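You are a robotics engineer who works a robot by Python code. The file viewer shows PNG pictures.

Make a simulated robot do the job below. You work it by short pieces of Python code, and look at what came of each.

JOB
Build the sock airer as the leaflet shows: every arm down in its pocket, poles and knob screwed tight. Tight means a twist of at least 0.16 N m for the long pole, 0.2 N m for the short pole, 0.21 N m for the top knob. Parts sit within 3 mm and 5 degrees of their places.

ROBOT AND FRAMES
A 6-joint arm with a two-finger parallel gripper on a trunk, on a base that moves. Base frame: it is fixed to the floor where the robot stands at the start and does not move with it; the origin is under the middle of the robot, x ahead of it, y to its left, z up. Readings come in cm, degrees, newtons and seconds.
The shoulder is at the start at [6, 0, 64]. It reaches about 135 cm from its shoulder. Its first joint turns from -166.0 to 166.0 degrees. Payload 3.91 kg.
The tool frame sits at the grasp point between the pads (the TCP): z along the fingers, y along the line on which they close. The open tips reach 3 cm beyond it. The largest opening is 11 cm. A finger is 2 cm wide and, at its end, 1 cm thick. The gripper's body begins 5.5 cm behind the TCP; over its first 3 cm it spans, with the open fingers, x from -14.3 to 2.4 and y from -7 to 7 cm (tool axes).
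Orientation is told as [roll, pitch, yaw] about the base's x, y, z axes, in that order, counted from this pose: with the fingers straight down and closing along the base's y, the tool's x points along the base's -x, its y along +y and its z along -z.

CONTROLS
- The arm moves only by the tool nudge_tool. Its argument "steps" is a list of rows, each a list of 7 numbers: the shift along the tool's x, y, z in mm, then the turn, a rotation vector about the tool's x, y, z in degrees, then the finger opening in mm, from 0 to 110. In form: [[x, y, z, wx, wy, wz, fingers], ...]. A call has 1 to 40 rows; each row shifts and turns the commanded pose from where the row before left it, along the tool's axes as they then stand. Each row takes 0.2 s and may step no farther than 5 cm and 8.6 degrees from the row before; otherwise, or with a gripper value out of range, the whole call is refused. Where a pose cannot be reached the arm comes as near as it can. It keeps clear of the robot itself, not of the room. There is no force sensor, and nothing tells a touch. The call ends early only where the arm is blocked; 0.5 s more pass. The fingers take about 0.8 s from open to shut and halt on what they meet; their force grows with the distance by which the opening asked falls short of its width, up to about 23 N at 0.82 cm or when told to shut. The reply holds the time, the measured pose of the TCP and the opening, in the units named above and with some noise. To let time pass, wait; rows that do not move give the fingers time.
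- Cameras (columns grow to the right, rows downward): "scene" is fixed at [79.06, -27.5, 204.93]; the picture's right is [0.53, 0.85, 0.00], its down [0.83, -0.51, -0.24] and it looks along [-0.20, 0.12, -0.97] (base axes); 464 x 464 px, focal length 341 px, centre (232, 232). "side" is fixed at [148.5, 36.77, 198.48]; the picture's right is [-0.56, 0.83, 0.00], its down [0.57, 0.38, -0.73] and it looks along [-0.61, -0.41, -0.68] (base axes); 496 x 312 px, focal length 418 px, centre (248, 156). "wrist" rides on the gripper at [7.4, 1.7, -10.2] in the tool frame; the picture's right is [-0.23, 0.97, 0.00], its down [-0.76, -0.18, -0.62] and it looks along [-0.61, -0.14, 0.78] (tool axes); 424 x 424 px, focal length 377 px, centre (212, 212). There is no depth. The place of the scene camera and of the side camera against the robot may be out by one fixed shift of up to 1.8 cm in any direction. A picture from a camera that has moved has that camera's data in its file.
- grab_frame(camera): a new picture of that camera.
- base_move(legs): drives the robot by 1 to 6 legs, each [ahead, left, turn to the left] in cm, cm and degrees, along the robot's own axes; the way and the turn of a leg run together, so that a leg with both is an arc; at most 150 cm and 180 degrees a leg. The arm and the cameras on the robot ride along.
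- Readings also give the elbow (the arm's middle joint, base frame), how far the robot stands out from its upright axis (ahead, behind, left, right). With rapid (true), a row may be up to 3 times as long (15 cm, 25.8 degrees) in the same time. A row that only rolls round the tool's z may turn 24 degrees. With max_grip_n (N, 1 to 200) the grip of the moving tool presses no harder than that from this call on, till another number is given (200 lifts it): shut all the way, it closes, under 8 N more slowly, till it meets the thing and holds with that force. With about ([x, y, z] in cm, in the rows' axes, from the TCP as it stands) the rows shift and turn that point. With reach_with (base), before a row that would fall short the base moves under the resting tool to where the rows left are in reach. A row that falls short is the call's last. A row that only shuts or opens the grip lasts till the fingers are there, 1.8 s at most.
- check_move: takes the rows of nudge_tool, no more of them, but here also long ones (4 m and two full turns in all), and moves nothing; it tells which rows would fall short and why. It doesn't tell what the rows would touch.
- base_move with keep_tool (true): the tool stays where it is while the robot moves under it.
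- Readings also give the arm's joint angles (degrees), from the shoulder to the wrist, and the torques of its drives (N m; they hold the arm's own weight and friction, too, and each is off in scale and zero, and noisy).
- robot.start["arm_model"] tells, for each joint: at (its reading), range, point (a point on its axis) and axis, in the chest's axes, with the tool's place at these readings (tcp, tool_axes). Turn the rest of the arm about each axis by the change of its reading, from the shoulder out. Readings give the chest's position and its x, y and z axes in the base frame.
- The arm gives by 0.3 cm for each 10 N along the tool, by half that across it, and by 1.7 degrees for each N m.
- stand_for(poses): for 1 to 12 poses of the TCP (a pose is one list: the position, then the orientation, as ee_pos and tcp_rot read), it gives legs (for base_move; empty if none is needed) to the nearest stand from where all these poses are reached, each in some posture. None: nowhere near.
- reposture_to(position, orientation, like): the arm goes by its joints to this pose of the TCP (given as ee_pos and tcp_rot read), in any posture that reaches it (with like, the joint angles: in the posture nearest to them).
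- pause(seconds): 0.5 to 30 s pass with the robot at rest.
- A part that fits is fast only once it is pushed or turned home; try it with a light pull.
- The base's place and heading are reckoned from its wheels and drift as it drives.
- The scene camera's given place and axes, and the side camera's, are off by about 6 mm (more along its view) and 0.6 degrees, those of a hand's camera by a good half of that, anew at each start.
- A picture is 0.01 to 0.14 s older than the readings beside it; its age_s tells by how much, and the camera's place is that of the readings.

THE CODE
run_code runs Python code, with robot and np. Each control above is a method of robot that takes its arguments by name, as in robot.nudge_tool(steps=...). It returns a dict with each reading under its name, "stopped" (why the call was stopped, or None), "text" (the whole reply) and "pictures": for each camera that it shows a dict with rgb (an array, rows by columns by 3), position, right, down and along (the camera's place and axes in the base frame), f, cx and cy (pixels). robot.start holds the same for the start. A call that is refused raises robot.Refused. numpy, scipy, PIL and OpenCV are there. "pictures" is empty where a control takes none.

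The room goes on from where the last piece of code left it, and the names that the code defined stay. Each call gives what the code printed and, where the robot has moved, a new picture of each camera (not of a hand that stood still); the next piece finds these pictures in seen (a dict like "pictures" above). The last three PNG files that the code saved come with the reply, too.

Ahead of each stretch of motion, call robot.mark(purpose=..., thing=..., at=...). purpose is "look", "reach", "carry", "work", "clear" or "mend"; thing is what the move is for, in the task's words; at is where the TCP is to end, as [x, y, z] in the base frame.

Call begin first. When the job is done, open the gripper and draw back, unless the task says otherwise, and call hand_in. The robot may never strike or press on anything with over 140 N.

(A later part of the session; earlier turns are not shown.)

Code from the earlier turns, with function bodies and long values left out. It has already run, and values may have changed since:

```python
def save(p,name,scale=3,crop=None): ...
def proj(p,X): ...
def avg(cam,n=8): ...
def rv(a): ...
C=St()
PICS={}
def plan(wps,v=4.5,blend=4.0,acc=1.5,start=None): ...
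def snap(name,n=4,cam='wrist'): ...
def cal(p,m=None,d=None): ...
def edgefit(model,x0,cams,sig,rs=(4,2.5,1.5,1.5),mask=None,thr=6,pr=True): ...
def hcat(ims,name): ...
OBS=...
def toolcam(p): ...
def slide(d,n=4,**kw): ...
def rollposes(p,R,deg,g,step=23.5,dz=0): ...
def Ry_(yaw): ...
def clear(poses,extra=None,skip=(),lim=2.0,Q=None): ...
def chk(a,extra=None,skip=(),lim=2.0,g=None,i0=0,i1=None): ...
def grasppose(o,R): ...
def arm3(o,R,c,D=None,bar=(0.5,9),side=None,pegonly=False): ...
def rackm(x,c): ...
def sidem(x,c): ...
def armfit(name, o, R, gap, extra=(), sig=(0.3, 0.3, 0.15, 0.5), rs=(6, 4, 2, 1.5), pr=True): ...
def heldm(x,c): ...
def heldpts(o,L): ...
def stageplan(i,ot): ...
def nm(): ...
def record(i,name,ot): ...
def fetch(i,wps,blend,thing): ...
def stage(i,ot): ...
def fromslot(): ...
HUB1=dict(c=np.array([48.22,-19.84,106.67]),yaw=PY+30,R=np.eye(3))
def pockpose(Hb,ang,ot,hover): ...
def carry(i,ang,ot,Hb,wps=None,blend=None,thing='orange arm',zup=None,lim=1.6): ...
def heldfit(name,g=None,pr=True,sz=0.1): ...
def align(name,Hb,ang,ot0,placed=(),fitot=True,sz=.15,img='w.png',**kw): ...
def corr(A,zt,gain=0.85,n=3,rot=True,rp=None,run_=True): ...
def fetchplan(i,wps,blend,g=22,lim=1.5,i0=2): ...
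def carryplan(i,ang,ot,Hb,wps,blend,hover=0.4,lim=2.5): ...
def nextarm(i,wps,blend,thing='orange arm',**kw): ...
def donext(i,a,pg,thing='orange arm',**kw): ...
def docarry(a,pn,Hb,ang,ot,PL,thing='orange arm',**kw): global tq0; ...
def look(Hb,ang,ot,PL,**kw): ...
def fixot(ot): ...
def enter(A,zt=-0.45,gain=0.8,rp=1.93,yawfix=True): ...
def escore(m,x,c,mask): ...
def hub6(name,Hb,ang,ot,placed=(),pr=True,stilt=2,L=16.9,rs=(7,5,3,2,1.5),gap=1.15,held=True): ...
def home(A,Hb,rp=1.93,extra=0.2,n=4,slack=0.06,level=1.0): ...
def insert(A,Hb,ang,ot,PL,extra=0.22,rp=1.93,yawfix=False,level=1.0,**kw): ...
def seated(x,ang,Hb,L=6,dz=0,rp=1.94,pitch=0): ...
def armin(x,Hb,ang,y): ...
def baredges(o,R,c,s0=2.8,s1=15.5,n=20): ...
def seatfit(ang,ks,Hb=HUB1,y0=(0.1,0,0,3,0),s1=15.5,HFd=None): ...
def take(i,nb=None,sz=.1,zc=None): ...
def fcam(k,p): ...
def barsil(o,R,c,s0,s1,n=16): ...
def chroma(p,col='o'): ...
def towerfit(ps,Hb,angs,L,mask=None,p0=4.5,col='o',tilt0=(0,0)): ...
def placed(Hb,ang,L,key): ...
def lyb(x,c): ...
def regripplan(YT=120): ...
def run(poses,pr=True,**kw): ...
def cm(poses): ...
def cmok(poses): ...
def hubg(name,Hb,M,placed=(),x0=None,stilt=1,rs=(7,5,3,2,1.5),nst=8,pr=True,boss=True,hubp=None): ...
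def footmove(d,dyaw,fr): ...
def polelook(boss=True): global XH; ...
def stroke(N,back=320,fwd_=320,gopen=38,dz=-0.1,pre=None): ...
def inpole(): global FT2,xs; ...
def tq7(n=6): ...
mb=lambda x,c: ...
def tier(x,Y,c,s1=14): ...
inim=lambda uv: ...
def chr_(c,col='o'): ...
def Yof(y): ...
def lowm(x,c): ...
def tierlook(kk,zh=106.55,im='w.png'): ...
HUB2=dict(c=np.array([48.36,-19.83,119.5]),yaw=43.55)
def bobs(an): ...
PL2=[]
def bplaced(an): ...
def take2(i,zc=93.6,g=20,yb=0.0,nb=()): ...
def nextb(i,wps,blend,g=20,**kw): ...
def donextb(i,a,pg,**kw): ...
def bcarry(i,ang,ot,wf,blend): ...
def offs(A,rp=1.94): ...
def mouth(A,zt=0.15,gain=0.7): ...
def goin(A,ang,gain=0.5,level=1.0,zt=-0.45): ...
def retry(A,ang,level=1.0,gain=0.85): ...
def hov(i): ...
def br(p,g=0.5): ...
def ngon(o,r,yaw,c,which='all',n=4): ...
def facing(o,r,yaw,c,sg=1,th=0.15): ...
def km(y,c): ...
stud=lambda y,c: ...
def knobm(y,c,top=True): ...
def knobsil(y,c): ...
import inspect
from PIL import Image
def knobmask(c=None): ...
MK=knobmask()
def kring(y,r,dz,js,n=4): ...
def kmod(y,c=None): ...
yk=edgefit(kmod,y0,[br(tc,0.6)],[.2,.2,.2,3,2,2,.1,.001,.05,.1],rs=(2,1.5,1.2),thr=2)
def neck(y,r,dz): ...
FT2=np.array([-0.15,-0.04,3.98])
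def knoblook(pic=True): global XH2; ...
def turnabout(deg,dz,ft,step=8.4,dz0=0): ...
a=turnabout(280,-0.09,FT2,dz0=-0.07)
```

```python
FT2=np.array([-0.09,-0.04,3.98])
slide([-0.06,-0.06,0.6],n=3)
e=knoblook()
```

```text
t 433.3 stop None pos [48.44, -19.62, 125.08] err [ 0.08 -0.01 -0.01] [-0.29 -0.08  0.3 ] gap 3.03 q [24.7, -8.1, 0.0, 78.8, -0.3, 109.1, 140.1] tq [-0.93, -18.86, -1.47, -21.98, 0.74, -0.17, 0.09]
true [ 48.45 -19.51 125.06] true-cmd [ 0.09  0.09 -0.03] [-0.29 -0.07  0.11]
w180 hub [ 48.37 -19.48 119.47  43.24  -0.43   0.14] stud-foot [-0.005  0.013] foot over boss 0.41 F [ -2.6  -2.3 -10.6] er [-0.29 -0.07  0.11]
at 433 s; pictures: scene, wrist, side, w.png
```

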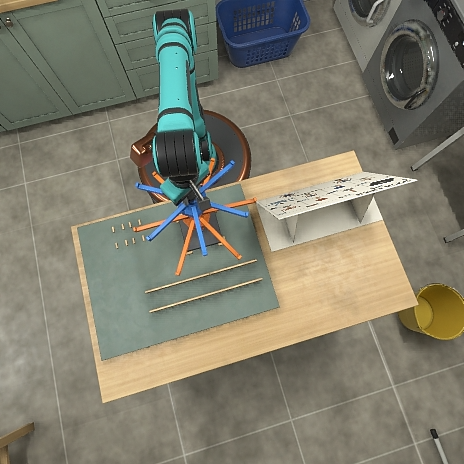

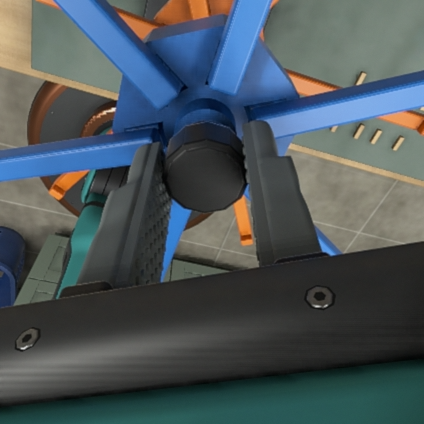

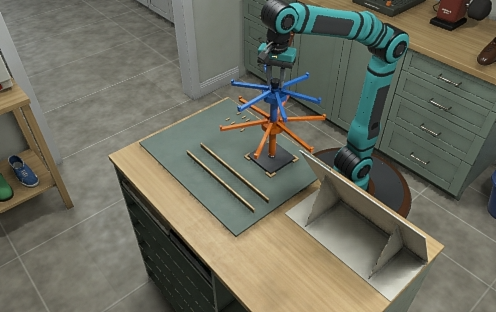

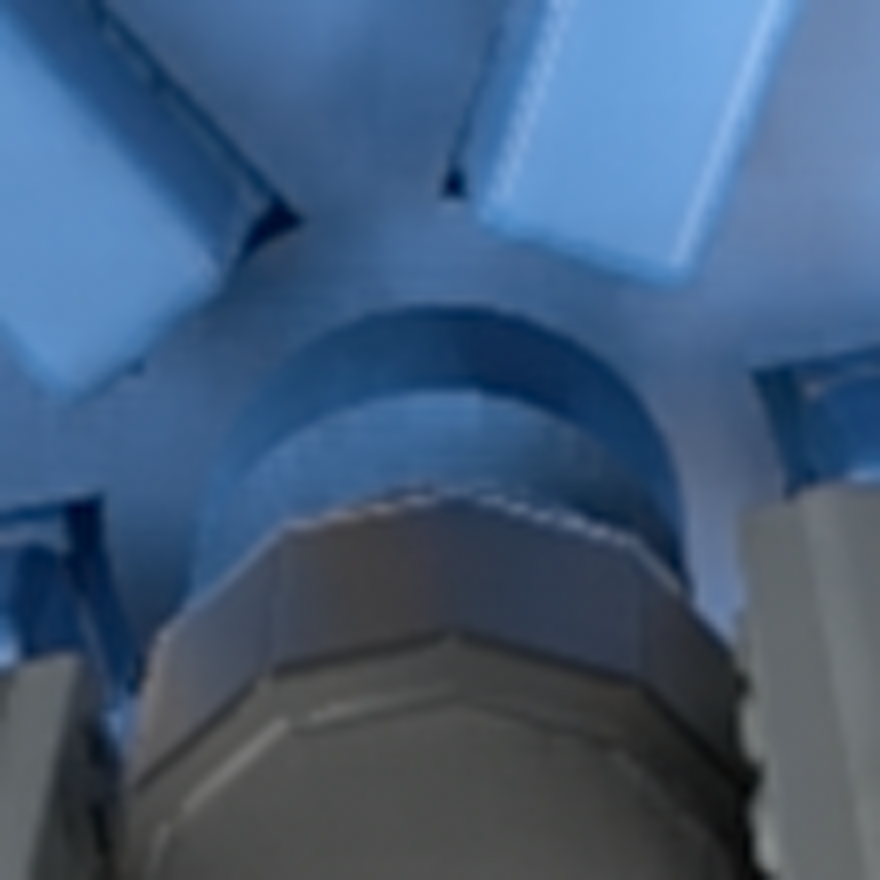

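```python
t_=rollposes(C.p,C.R,-270,42); print(len(t_))
t_=rollposes(C.p,C.R,270,0,dz=-0.09)
from scipy.spatial.transform import Rotation as Rot
Rp=C.R;pp=C.p
for p,R,g in t_:
    print(np.degrees(Rot.from_matrix(Rp.T@R).as_rotvec()).round(1),(p-pp).round(3),g,end=' | ');Rp=R;pp=p
def kstroke(N,p0,back=270,fwd=270,dz=-0.09,unload=False):
    R=C.R; a=[]
    if unload: a+=[((C.p+p0)/2,R,0),(p0,R,0)]
    a+=[(a[-1][0] if a else C.p,R,42)]
    if np.linalg.norm(a[-1][0]-p0)>1e-6:
        R=R@rv(np.array([0,0,-8.])); a+=[(p0,R,42)]; back-=8
    a+=rollposes(p0,R,-back,42); R=a[-1][1]
    a+=[(p0,R,42),(p0,R,0)]
    if fwd: a+=rollposes(p0,R,fwd,0,dz=dz)
    return a
a=kstroke(10,np.array([48.29,-19.62,124.8]),unload=True)
print(len(a),cmok(a))
```

```text
12
[0. 0. 8.] [ 0.    0.   -0.09] 0 | [ 0.   0.  21.8] [0. 0. 0.] 0 | [ 0.   0.  21.8] [0. 0. 0.] 0 | [ 0.   0.  21.8] [0. 0. 0.] 0 | [ 0.   0.  21.8] [0. 0. 0.] 0 | [ 0.   0.  21.8] [0. 0. 0.] 0 | [ 0.   0.  21.8] [0. 0. 0.] 0 | [ 0.   0.  21.8] [0. 0. 0.] 0 | [ 0.   0.  21.8] [0. 0. 0.] 0 | [ 0.   0.  21.8] [0. 0. 0.] 0 | [ 0.   0.  21.8] [0. 0. 0.] 0 | [ 0.   0.  21.8] [0. 0. 0.] 0 | [ 0.   0.  21.8] [0. 0. 0.] 0 | 30 True
at 433 s; pictures: scene, wrist, side
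```

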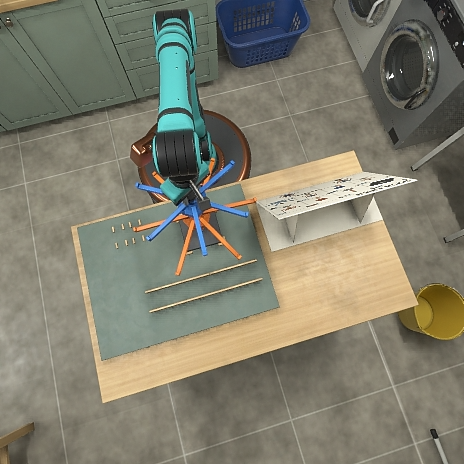

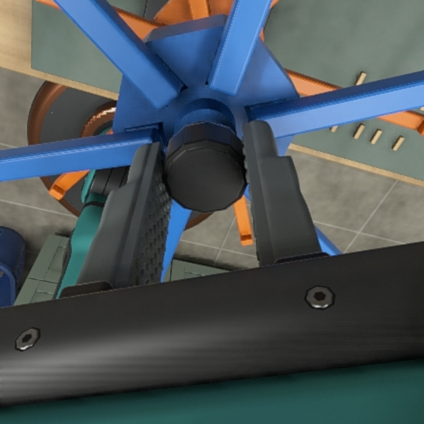

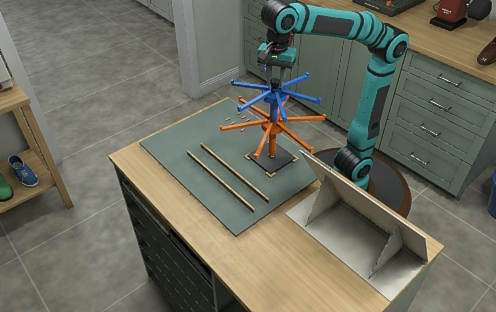

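```python
run(a,max_grip_n=10)
e=knoblook()
```

```text
t 440.9 stop None pos [48.25, -19.66, 125.05] err [-0.04 -0.04  0.34] [-0.12  0.07 -0.3 ] gap 3.09 q [24.8, -8.1, 0.0, 78.9, -0.2, 109.2, 140.5] tq [-1.42, -14.29, -1.23, -16.96, 0.6, -0.34, 0.07]
true [ 48.31 -19.63 125.01] true-cmd [ 0.02 -0.01  0.3 ] [-0.08 -0.04 -0.45]
w181 hub [ 48.26 -19.58 119.4   42.24   0.13  -0.38] stud-foot [0.024 0.014] foot over boss 0.44 F [-3.  -1.4 -0.8] er [-0.08 -0.04 -0.45]
at 441 s; pictures: scene, wrist, side, w.png
```

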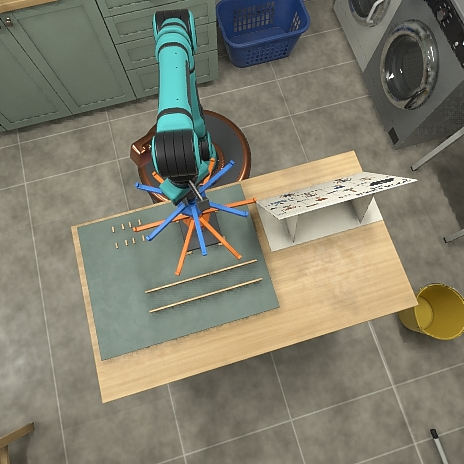

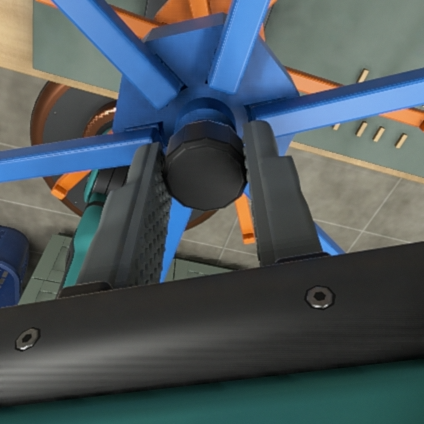

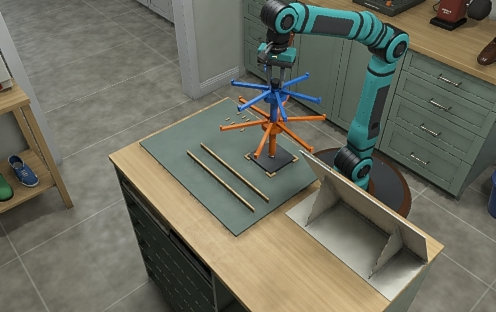

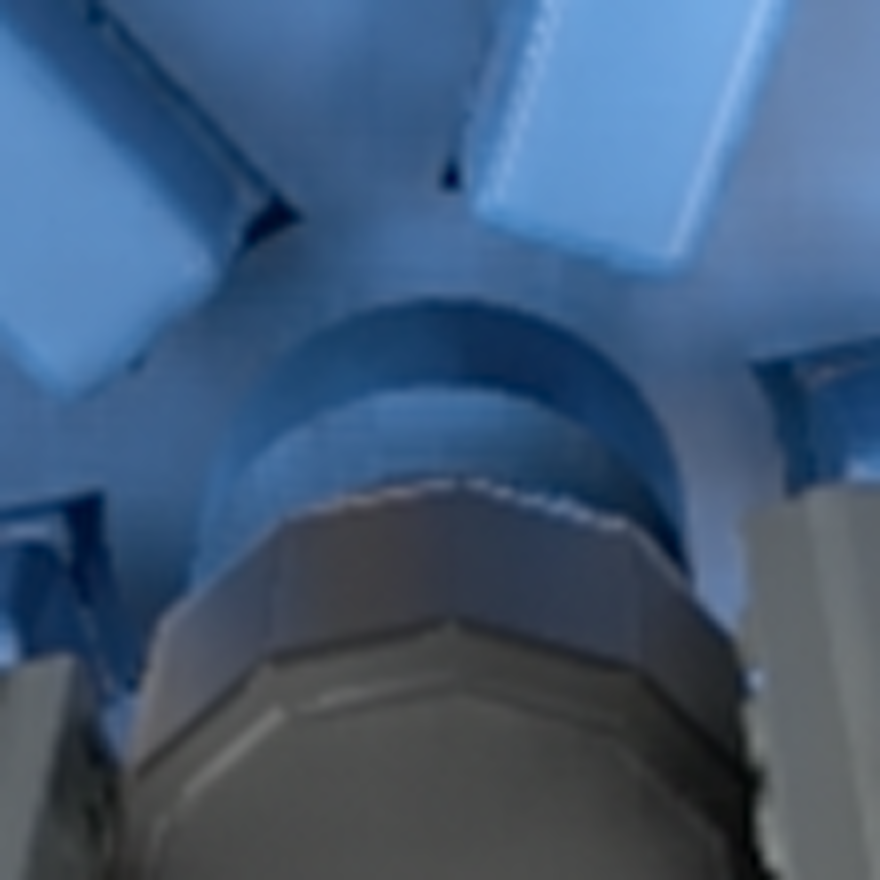

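```python
A=np.asarray(PICS['w180']['rgb'],float);B=np.asarray(PICS['w181']['rgb'],float)
ga=A.mean(2);gb=B.mean(2)
im=np.stack([ga,gb,gb],-1)[:280]
Image.fromarray(np.clip(im*1.3,0,255).astype(np.uint8)).resize((1272,840),Image.BICUBIC).save('w.png')
for k_ in ['w179','w180','w181']:
    x,m,c=hubg(k_,HUB2,MK,PL2,stilt=1,nst=8,pr=False);print(k_,x.round(2))
```

```text
w179 [ 48.2  -19.56 119.33  43.19  -0.27  -0.11]
w180 [ 48.37 -19.48 119.47  43.24  -0.43   0.14]
w181 [ 48.26 -19.58 119.4   42.24   0.13  -0.38]
at 441 s; pictures: w.png
```

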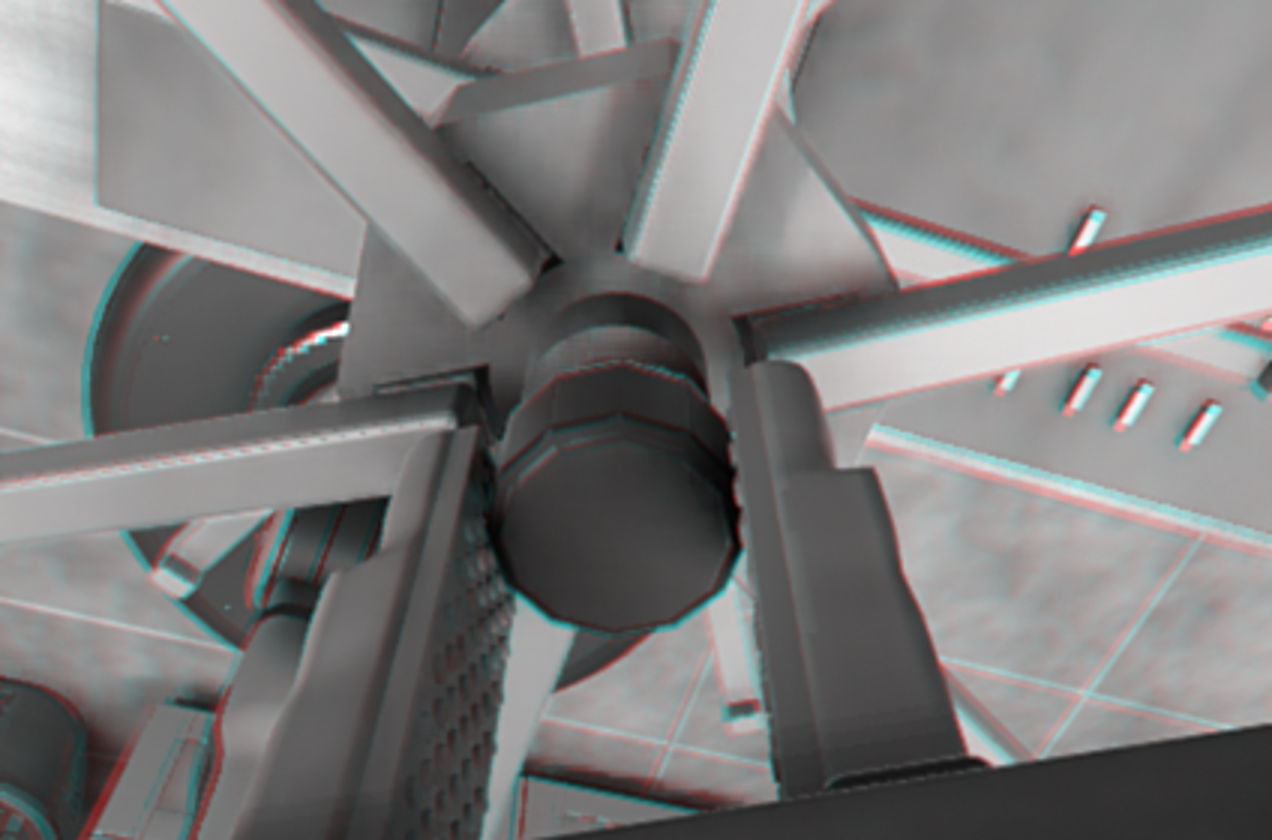

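```python
for i in range(2):
    a=kstroke(10,C.p.copy())
    assert cmok(a)
    run(a,max_grip_n=10)
e=knoblook()
def kfit(k):
    tc=toolcam(PICS[k]); y=yk.copy()
    return edgefit(kmod,y,[br(tc,0.6)],[.2,.2,.3,8,.01,.01,.001,.001,.001,.001],rs=(3,2,1.5,1.2),thr=2,pr=False)[:4].round(2)
print(kfit('w180'),kfit('w181'),kfit('w182'))
```

```text
t 448.8 stop None pos [48.32, -19.66, 124.92] err [ 0.03 -0.04  0.3 ] [-0.22  0.04  0.  ] gap 3.09 q [24.8, -8.2, 0.0, 79.1, -0.3, 109.0, 140.1] tq [-1.35, -14.86, -1.21, -18.47, 0.4, -0.12, 0.03]
t 456.5 stop None pos [48.14, -19.55, 124.92] err [-0.15  0.07  0.39] [-0.29 -0.08  0.4 ] gap 3.1 q [24.8, -8.4, 0.0, 79.3, -0.3, 108.8, 139.7] tq [-1.98, -15.8, -1.03, -17.43, 0.5, 0.39, 0.03]
true [ 48.1  -19.62 125.06] true-cmd [-0.19 -0.    0.53] [-0.3  -0.22  0.35]
w182 hub [ 48.17 -19.57 119.61  43.09  -0.19  -0.01] stud-foot [0.134 0.042] foot over boss 0.27 F [-0.2 -2.4 -1.6] er [-0.3  -0.22  0.35]
[-0.21 -0.05  1.3  14.93] [-0.01 -0.01  1.11 15.43] [-0.14 -0.02  1.2  14.84]
at 457 s; pictures: scene, wrist, side, w.png
```

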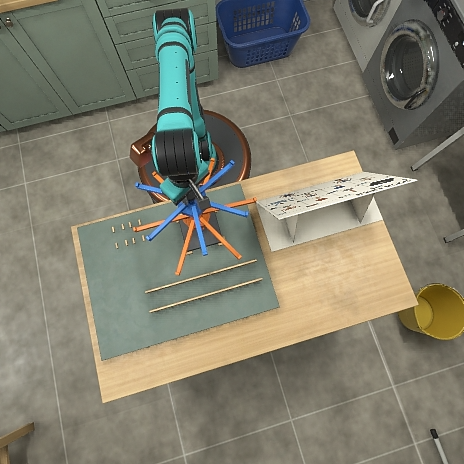

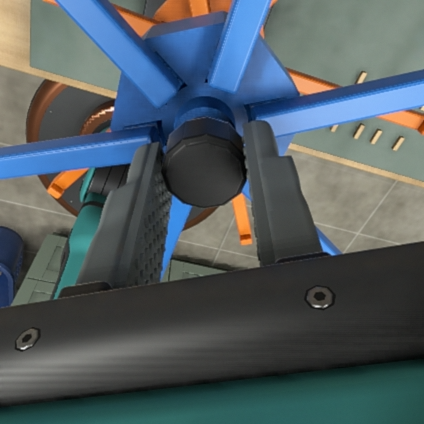

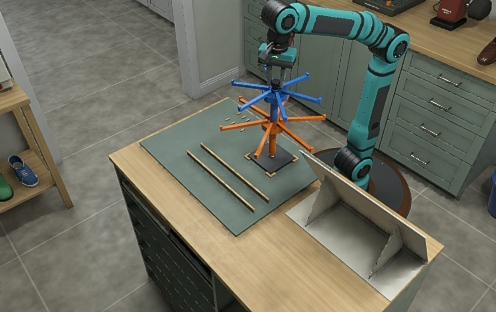

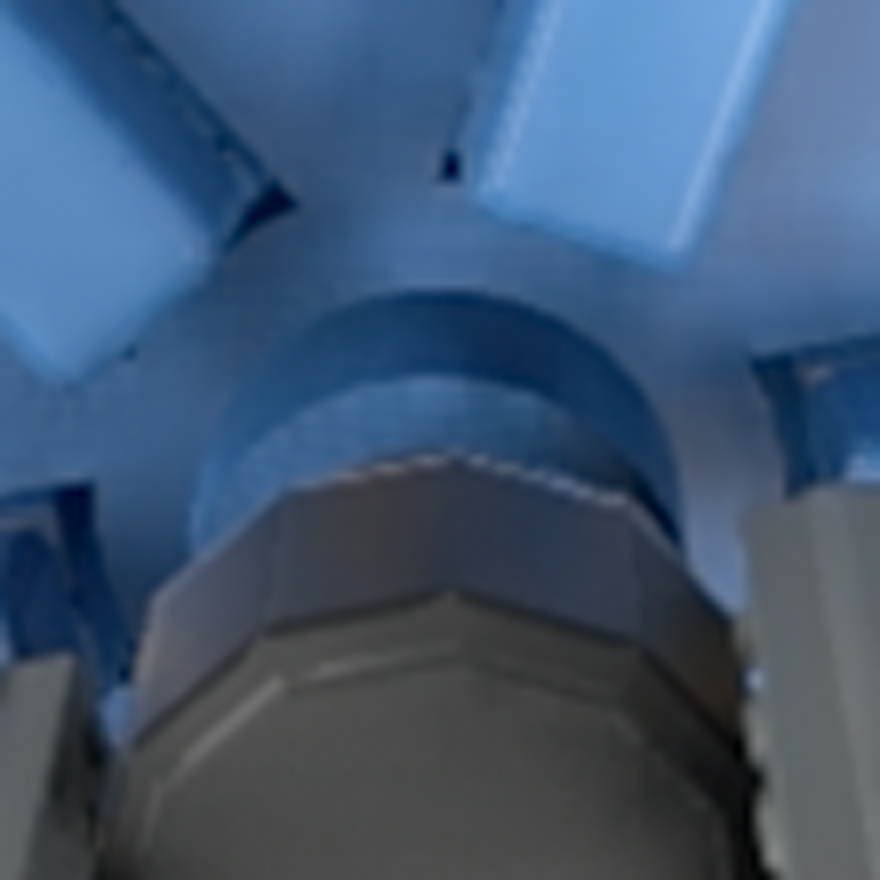

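```python
def rundown(N,chunk=90,total=270,thr=0.15):
    a=kstroke(N,C.p.copy(),fwd=0)
    a+=rollposes(a[-1][0],a[-1][1],chunk,0,dz=-0.06)
    assert cmok(a)
    run(a,max_grip_n=N); done=chunk
    while done<total and C.r['joint torques'][6]<thr and C.r['finger_gap']<3.16:
        a=rollposes(C.p,C.R,chunk,0)
        run(a); done+=chunk
    return done
print(rundown(8))
e=knoblook()
```

```text
t 462.6 stop None pos [48.4, -19.68, 124.79] err [ 0.11 -0.06  0.32] [ 0.17  0.15 -0.  ] gap 3.1 q [25.0, -8.2, 0.0, 79.3, 0.2, 109.0, -40.0] tq [-0.35, -18.82, -1.45, -18.45, 0.31, 0.31, 0.14]
t 464.1 stop None pos [48.26, -19.71, 124.66] err [-0.03 -0.09  0.19] [ 0.12 -0.07 -0.1 ] gap 3.1 q [25.0, -8.3, 0.0, 79.3, 0.1, 108.8, 50.1] tq [0.18, -18.45, -0.86, -17.99, 0.27, 0.11, 0.1]
t 465.5 stop None pos [48.2, -19.66, 124.73] err [-0.09 -0.04  0.26] [-0.04 -0.22  0.2 ] gap 3.1 q [25.0, -8.4, 0.0, 79.5, 0.0, 108.6, 139.8] tq [0.81, -16.57, -1.41, -19.36, 0.04, 0.09, 0.1]
270
true [ 48.09 -19.67 124.85] true-cmd [-0.2  -0.05  0.38] [-0.2  -0.18  0.14]
w183 hub [ 48.08 -19.62 119.54  43.25  -0.26  -0.14] stud-foot [0.057 0.032] foot over boss 0.12 F [-0.4  0.3 -5.2] er [-0.2  -0.18  0.14]
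at 466 s; pictures: scene, wrist, side, w.png
```

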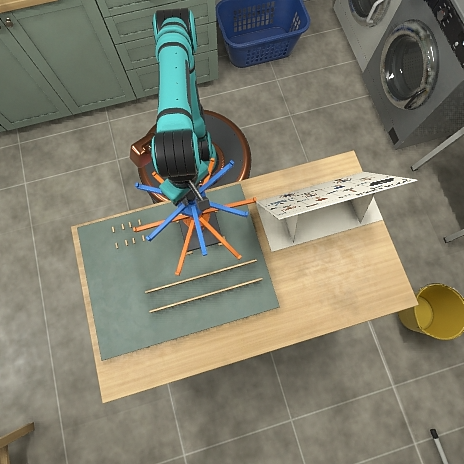

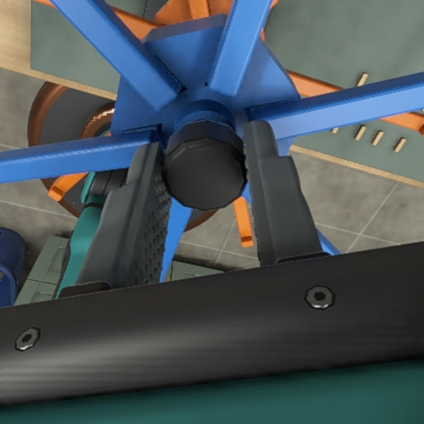

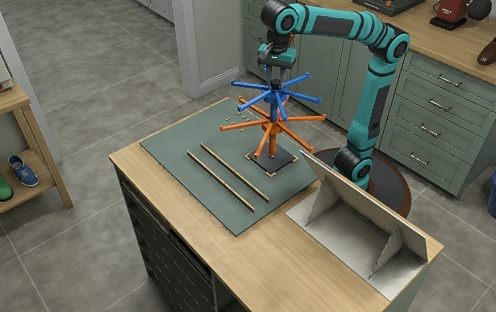

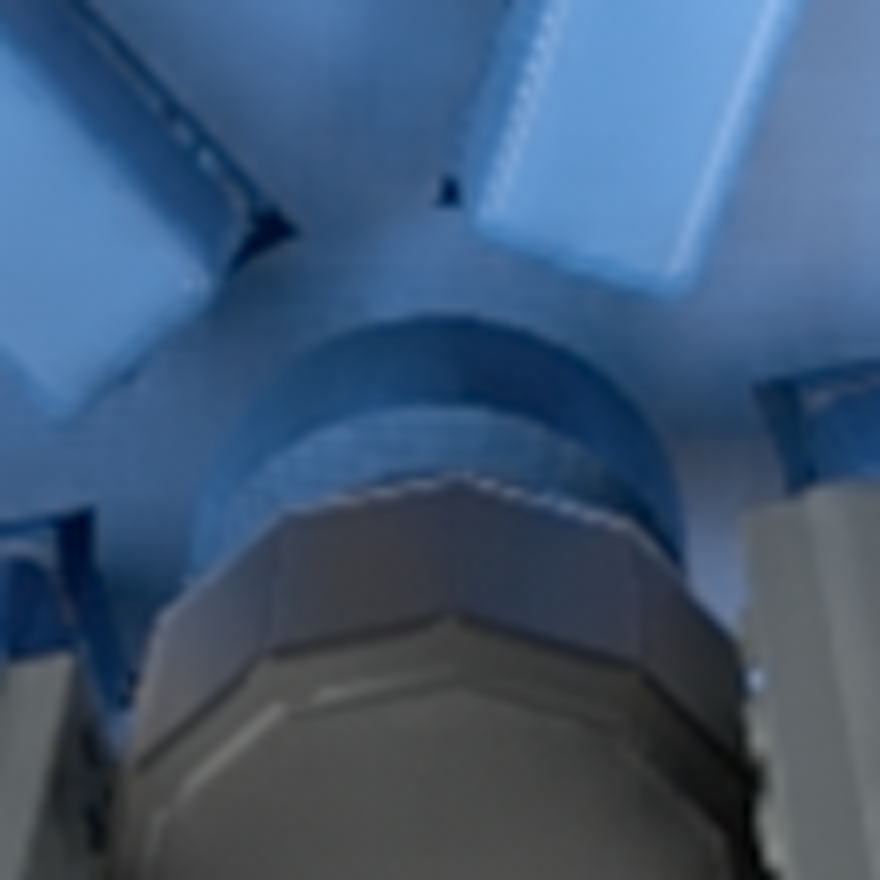

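```python
print(tq7(2))
print(rundown(9,chunk=45,thr=0.17))
print(tq7(4))
e=knoblook()
```

```text
(array([ -0.21, -17.1 ,  -1.72, -18.16,   0.01,   0.42,   0.04]), array([-0.05,  0.13]))
t 472.8 stop None pos [48.27, -19.64, 124.77] err [-0.02 -0.02  0.36] [ 0.  0. -0.] gap 3.09 q [24.8, -8.3, 0.0, 79.3, -0.1, 108.9, -85.0] tq [-0.37, -16.18, -1.61, -17.21, 0.24, 0.54, 0.14]
t 473.8 stop None pos [48.26, -19.59, 124.78] err [-0.03  0.03  0.37] [0.1  0.03 0.5 ] gap 3.1 q [25.0, -8.3, 0.0, 79.3, 0.1, 108.9, -40.5] tq [1.01, -17.3, -0.7, -16.47, -0.13, 0.61, 0.23]
90
(array([  0.5 , -17.55,  -1.41, -16.85,   0.06,   0.54,   0.16]), array([0.09, 0.22, 0.16, 0.17]))
true [ 48.23 -19.67 124.71] true-cmd [-0.06 -0.05  0.3 ] [0.03 0.14 0.25]
w184 hub [ 48.32 -19.63 119.39  43.24   0.11   0.04] stud-foot [-0.011  0.034] foot over boss 0.14 F [ 2.1 -0.1 -0.5] er [0.03 0.14 0.25]
at 476 s; pictures: scene, wrist, side, w.png
```

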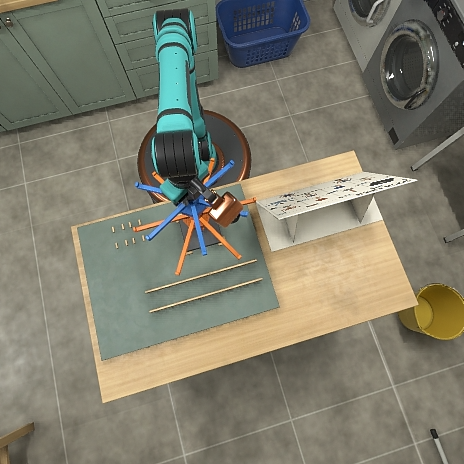

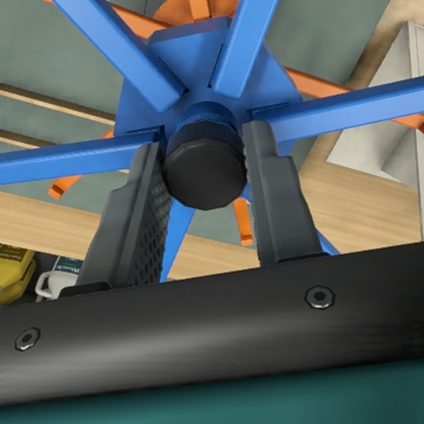

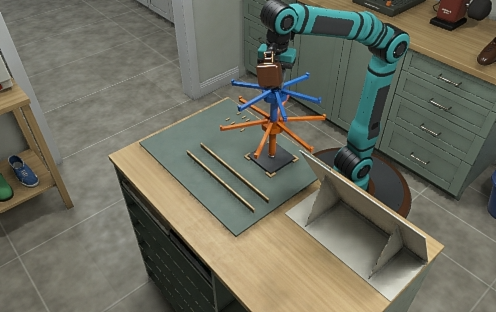

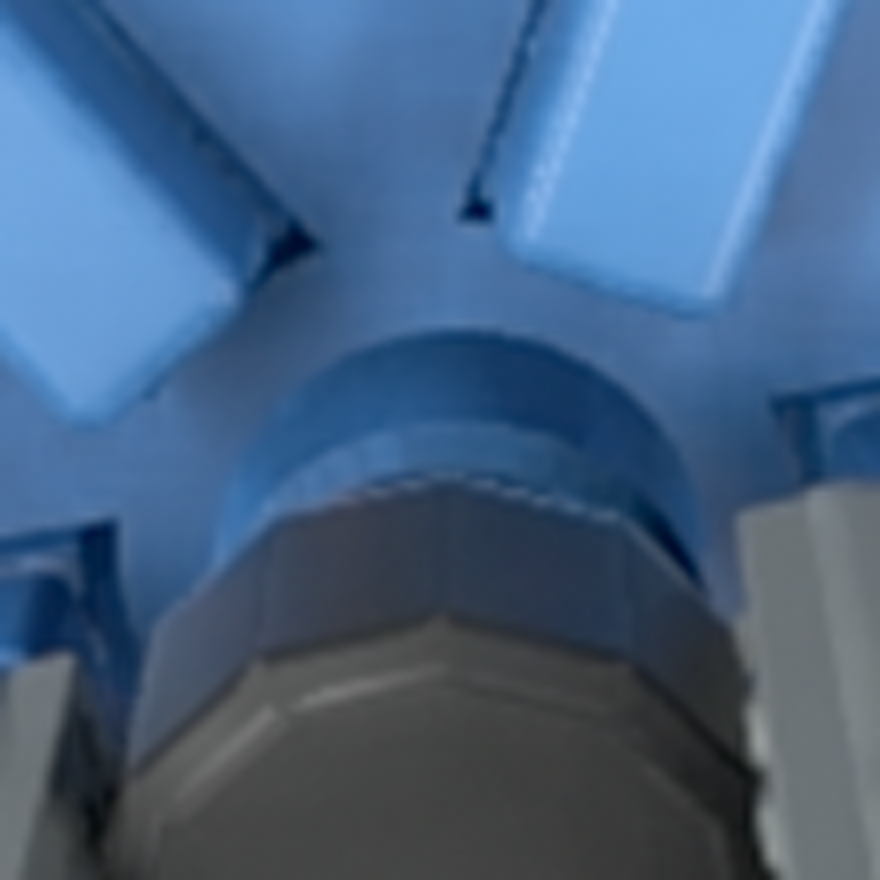

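```python
run([(C.p,C.R,0)]+rollposes(C.p,C.R,15,0,step=5.1),max_grip_n=18)
print(tq7(6))
e=knoblook()
```

```text
t 477.3 stop None pos [48.25, -19.59, 124.78] err [-0.04  0.03  0.37] [0.1 0.  0.9] gap 3.08 q [25.0, -8.3, 0.0, 79.4, 0.1, 108.9, -25.8] tq [0.19, -18.27, -1.17, -16.52, 0.09, 0.34, 0.42]
(array([ -0.2 , -17.56,  -1.47, -16.77,   0.16,   0.49,   0.12]), array([0.12, 0.26, 0.06, 0.06, 0.1 , 0.12]))
true [ 48.35 -19.56 124.76] true-cmd [0.06 0.06 0.35] [0.05 0.   0.36]
w185 hub [ 48.46 -19.53 119.45  42.6   -0.08  -0.15] stud-foot [0.    0.038] foot over boss 0.13 F [ 0.9 -0.6 -1.2] er [0.05 0.   0.36]
at 481 s; pictures: scene, wrist, side, w.png
```

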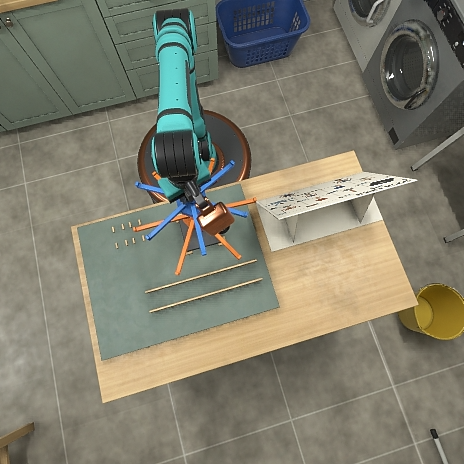

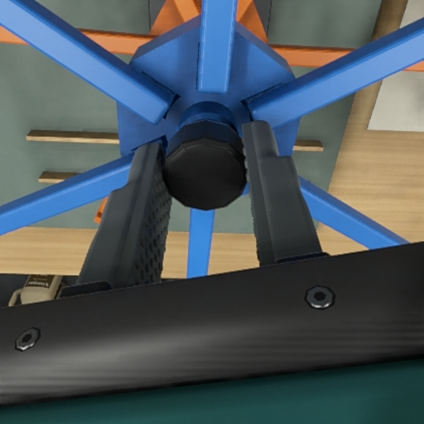

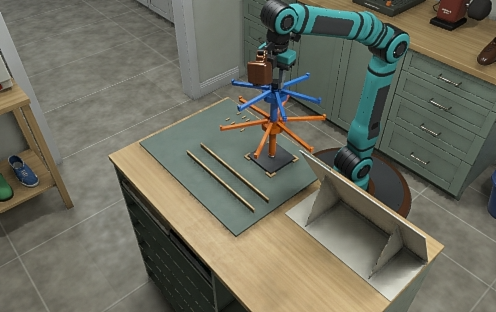

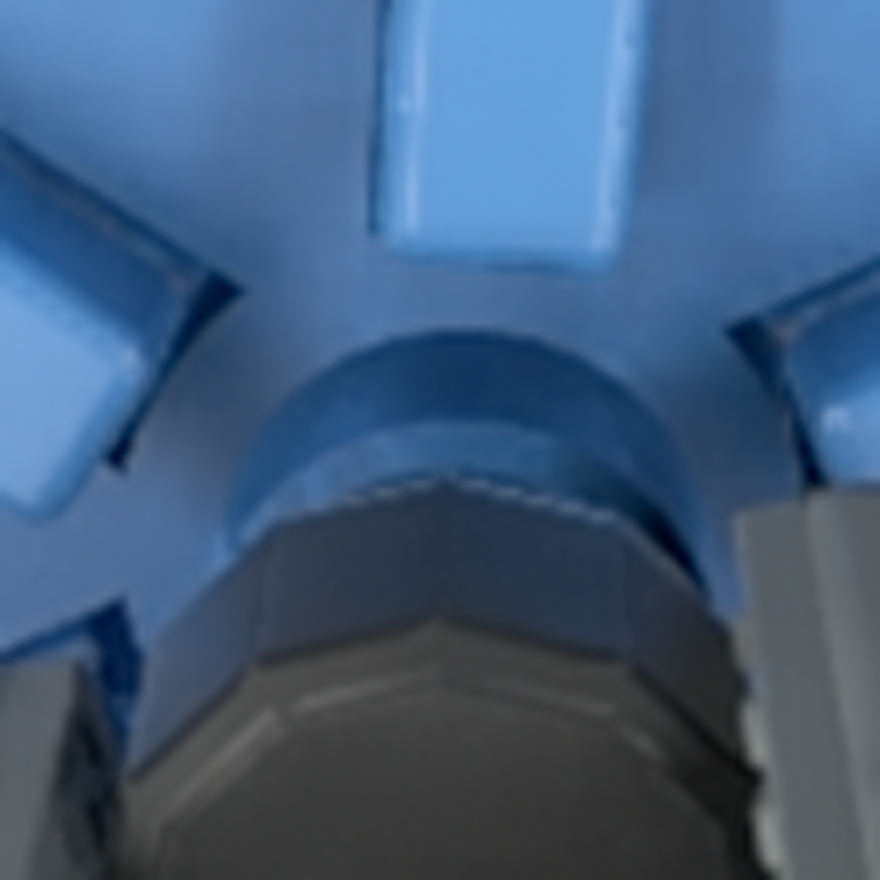

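```python
print([ (k_,np.asarray(v['rgb']).shape[0]) for k_,v in PICS.items() if np.asarray(v['rgb']).shape[0]!=424][-12:])
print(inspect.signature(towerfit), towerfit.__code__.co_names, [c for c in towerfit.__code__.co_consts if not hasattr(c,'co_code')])
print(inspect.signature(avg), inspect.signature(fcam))
snap('sc_k1',8,'scene');snap('sd_k1',8,'side')
print(kfit('w184'),kfit('w185'))
```

```text
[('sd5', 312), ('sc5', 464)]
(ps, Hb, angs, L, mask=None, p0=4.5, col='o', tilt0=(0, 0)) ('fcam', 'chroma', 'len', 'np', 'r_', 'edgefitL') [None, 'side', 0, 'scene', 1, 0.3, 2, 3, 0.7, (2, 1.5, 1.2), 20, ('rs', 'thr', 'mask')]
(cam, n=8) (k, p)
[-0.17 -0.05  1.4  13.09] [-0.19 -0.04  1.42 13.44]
at 481 s; pictures: none, as the robot has not moved
```

```python
import cv2
def rect(k,z,half,s):
    c=cal(PICS[k]); n=int(2*half*s)
    u=(np.arange(n)-n/2+.5)/s
    X=np.stack(np.meshgrid(48.25+u,-19.62-u),-1); 
    Z=z(X) if callable(z) else np.full(X.shape[:2],z)
    uv=proj(c,np.dstack([X,Z]).reshape(-1,3)).reshape(n,n,2).astype(np.float32)
    im=cv2.remap(np.asarray(PICS[k]['rgb'],np.float32),uv[...,0],uv[...,1],cv2.INTER_CUBIC,borderValue=0)
    return im
def ov(a,b): 
    ga=a.mean(2);gb=b.mean(2);return np.clip(np.stack([ga,gb,gb],-1)*1.3,0,255).astype(np.uint8)
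print(HUB1)
hcat([ov(rect('w184',120.6,10,22),rect('w185',120.6,10,22)),ov(rect('w184',HUB1['c'][2]+0.6,20,11),rect('w185',HUB1['c'][2]+0.6,20,11)),ov(rect('w184',89.5,40,5.5),rect('w185',89.5,40,5.5))],'w.png')
```

```text
{'c': array([ 48.22, -19.84, 106.67]), 'yaw': 14.2, 'R': array([[1., 0., 0.],
       [0., 1., 0.],
       [0., 0., 1.]]), 'yaw0': 14.2}
at 481 s; pictures: w.png
```

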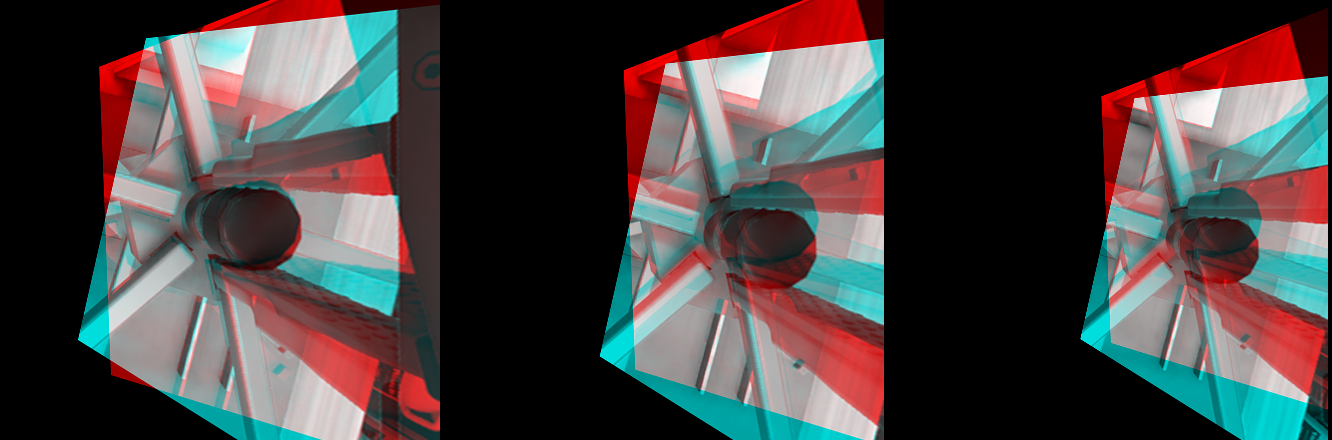

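```python
def watch(n):
    out=[]
    for i in range(n):
        r=robot.pause(seconds=0.5)
        out.append([r['t'],r['joint torques'][6],r['joint angles'][6],r['tcp_rot'][2],r['finger_gap']])
    out=np.array(out);print(out.T.round(2));print('mean',out[:,1].mean().round(3));return out
print(robot.grab_frame(camera='wrist').keys())
run(rollposes(C.p,C.R,10,0,step=3.4))
w_=watch(6)
e=knoblook(); print(kfit('w186'))
```

```text
dict_keys(['stopped', 'text', 'taken', 'pictures'])
t 482.4 stop None pos [48.21, -19.59, 124.76] err [-0.08  0.03  0.35] [0.03 0.2  0.3 ] gap 3.08 q [25.0, -8.3, 0.0, 79.4, 0.0, 108.9, -15.4] tq [0.06, -14.14, -1.45, -15.57, -0.08, 0.03, 0.37]
[[483.2  483.7  484.2  484.7  485.3  486.  ]
 [  0.24   0.22   0.25   0.15   0.11   0.07]
 [-15.2  -15.1  -15.1  -15.1  -15.1  -15.1 ]
 [ -9.7   -9.8   -9.8   -9.8   -9.8   -9.8 ]
 [  3.09   3.09   3.09   3.09   3.09   3.09]]
mean 0.173
true [ 48.31 -19.62 124.61] true-cmd [ 0.02 -0.    0.2 ] [-0.03  0.22  0.03]
w186 hub [ 48.47 -19.63 119.32  42.01  -0.14  -0.25] stud-foot [0.07  0.026] foot over boss 0.12 F [-0.4  0.7  1.8] er [-0.03  0.22  0.03]
[-0.28 -0.05  1.45  3.15]
at 486 s; pictures: scene, wrist, side, w.png
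```

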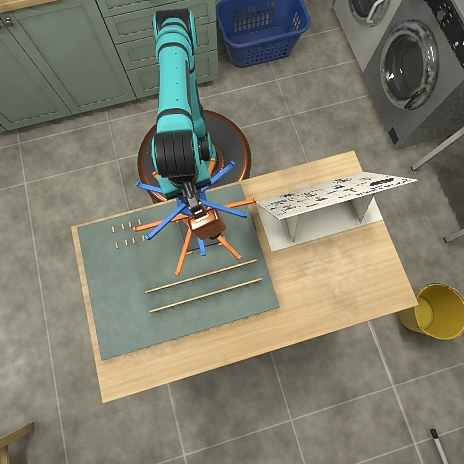

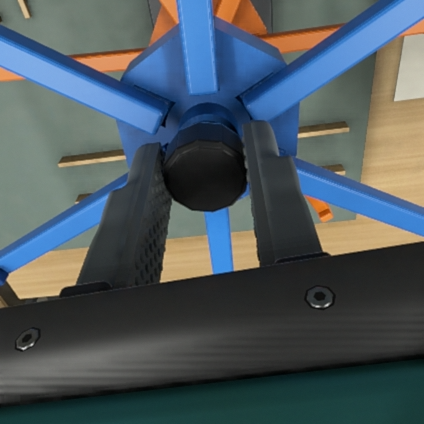

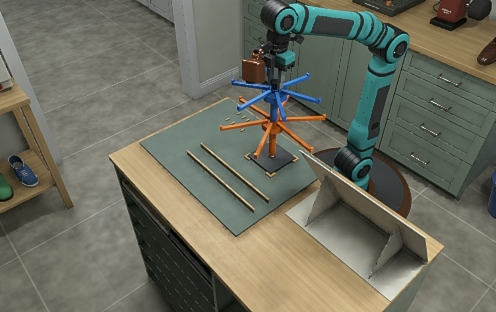

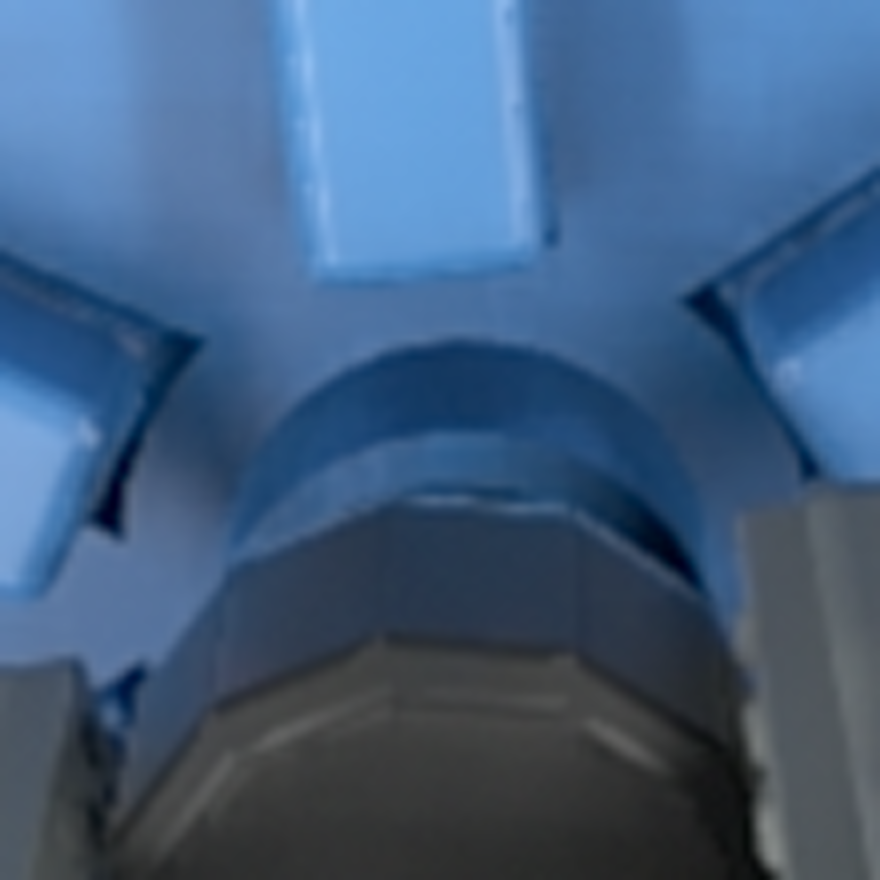

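```python
p0=C.p.copy();R0=C.R.copy()
wps=[(p0+np.array([0,0,3.6]),R0,55),(np.array([38,-26.,128.0]),Ry_(4),60),(np.array([23,-37.,127.0]),Ry_(25),60)]
a=[(p0,R0,50)]+plan(wps,start=(p0,R0,50),blend=2.0)
for p,R,g in a: print(p.round(1),round(np.degrees(np.arctan2(-R[1,0],-R[0,0])),1),round(g))
OBS['knobtop']=lambda P: np.maximum(np.hypot(P[:,0]-48.27,P[:,1]+19.62)-1.6,P[:,2]-123.5)
chk(a,lim=3,i0=1)
print(cmok(a))
```

```text
[ 48.3 -19.6 124.4] -10.0 50
[ 48.3 -19.6 125.8] -10.0 52
[ 47.6 -20.1 127.8] -9.7 55
[ 44.1 -22.2 128. ] -8.4 57
[ 40.4 -24.5 128. ] -6.9 59
[ 36.8 -26.9 127.9] -4.3 60
[ 33.4 -29.4 127.7] 0.5 60
[ 29.9 -31.9 127.5] 5.3 60
[ 26.5 -34.5 127.2] 10.2 60
[ 24.2 -36.2 127.1] 13.4 60
[ 23. -37. 127.] 15.0 60
sim 11 ok True min [ 24.9 -13.    0.   74.9  -0.  108.3 -80.3] max [ 65.3  -7.1   0.   80.8  -0.  112.8 -14.9] end [ 65.3 -12.5   0.   80.6  -0.  111.8 -80.3] maxstep 11.0
clear {('fing', 'bpole'): (2.4, 0), ('fing', 'bhub'): (2.39, 0), ('fing', 'b120'): (2.18, 0), ('fing', 'b0'): (2.86, 0), ('fing', 'b60'): (2.21, 0), ('fing', 'b-60'): (2.14, 0), ('fing', 'b-120'): (2.16, 0), ('fing', 'knobtop'): (1.01, 0)}
True
at 486 s; pictures: scene, wrist, side
```

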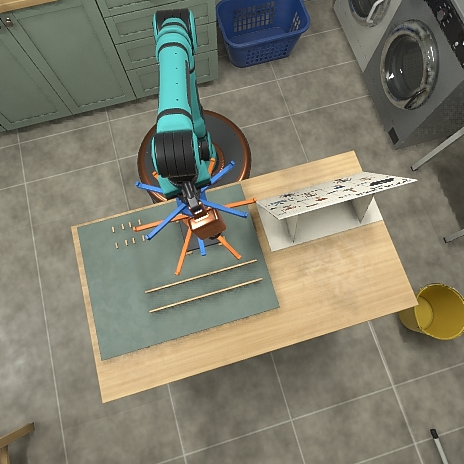

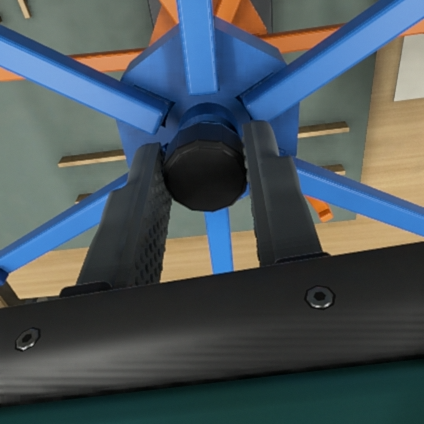

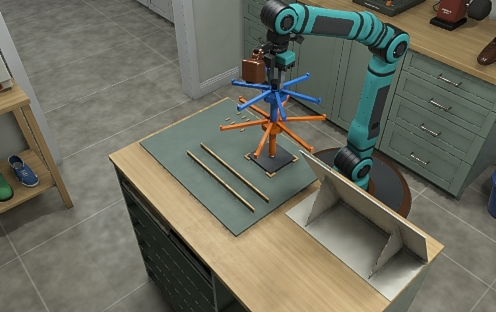

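```python
Rc=C.R.copy(); R0=np.array([[-1.,0,0],[0,1,0],[0,0,-1]])
print(np.abs(Ry_(-10)-Rc).max())
wps=[(p0+np.array([0,0,3.6]),Rc,55),(np.array([38,-25.,128.0]),Ry_(2),60),(np.array([23,-37.,127.0]),Ry_(25),60)]
a=[(p0,Rc,50)]+plan(wps,start=(p0,Rc,50),blend=1.5)
print([p.round(1).tolist() for p,R,g in a[:4]])
assert cmok(a)
robot.mark(purpose='clear',thing='top knob',at=[23,-37,127])
run(a,max_grip_n=200)
snap('w_end',6);snap('sc_end',10,'scene');snap('sd_end',10,'side')
save(PICS['sc_end'],'a.png',6,(120,135,275,290));save(PICS['sd_end'],'b.png',8,(205,50,340,185));save(PICS['w_end'],'c.png',2)
```

```text
8.326672684688674e-16
[[48.3, -19.6, 124.4], [48.3, -19.6, 125.8], [47.6, -20.0, 127.9], [43.8, -21.9, 128.0]]
t 489.1 stop None pos [23.23, -37.02, 127.51] err [ 0.23 -0.02  0.51] [ 0.18 -0.14  0.1 ] gap 5.94 q [65.4, -12.3, 0.0, 79.8, 0.2, 112.7, -90.4] tq [0.39, -10.69, -0.77, -16.61, 0.15, 0.24, 0.05]
at 489 s; pictures: scene, wrist, side, a.png, b.png, c.png
```

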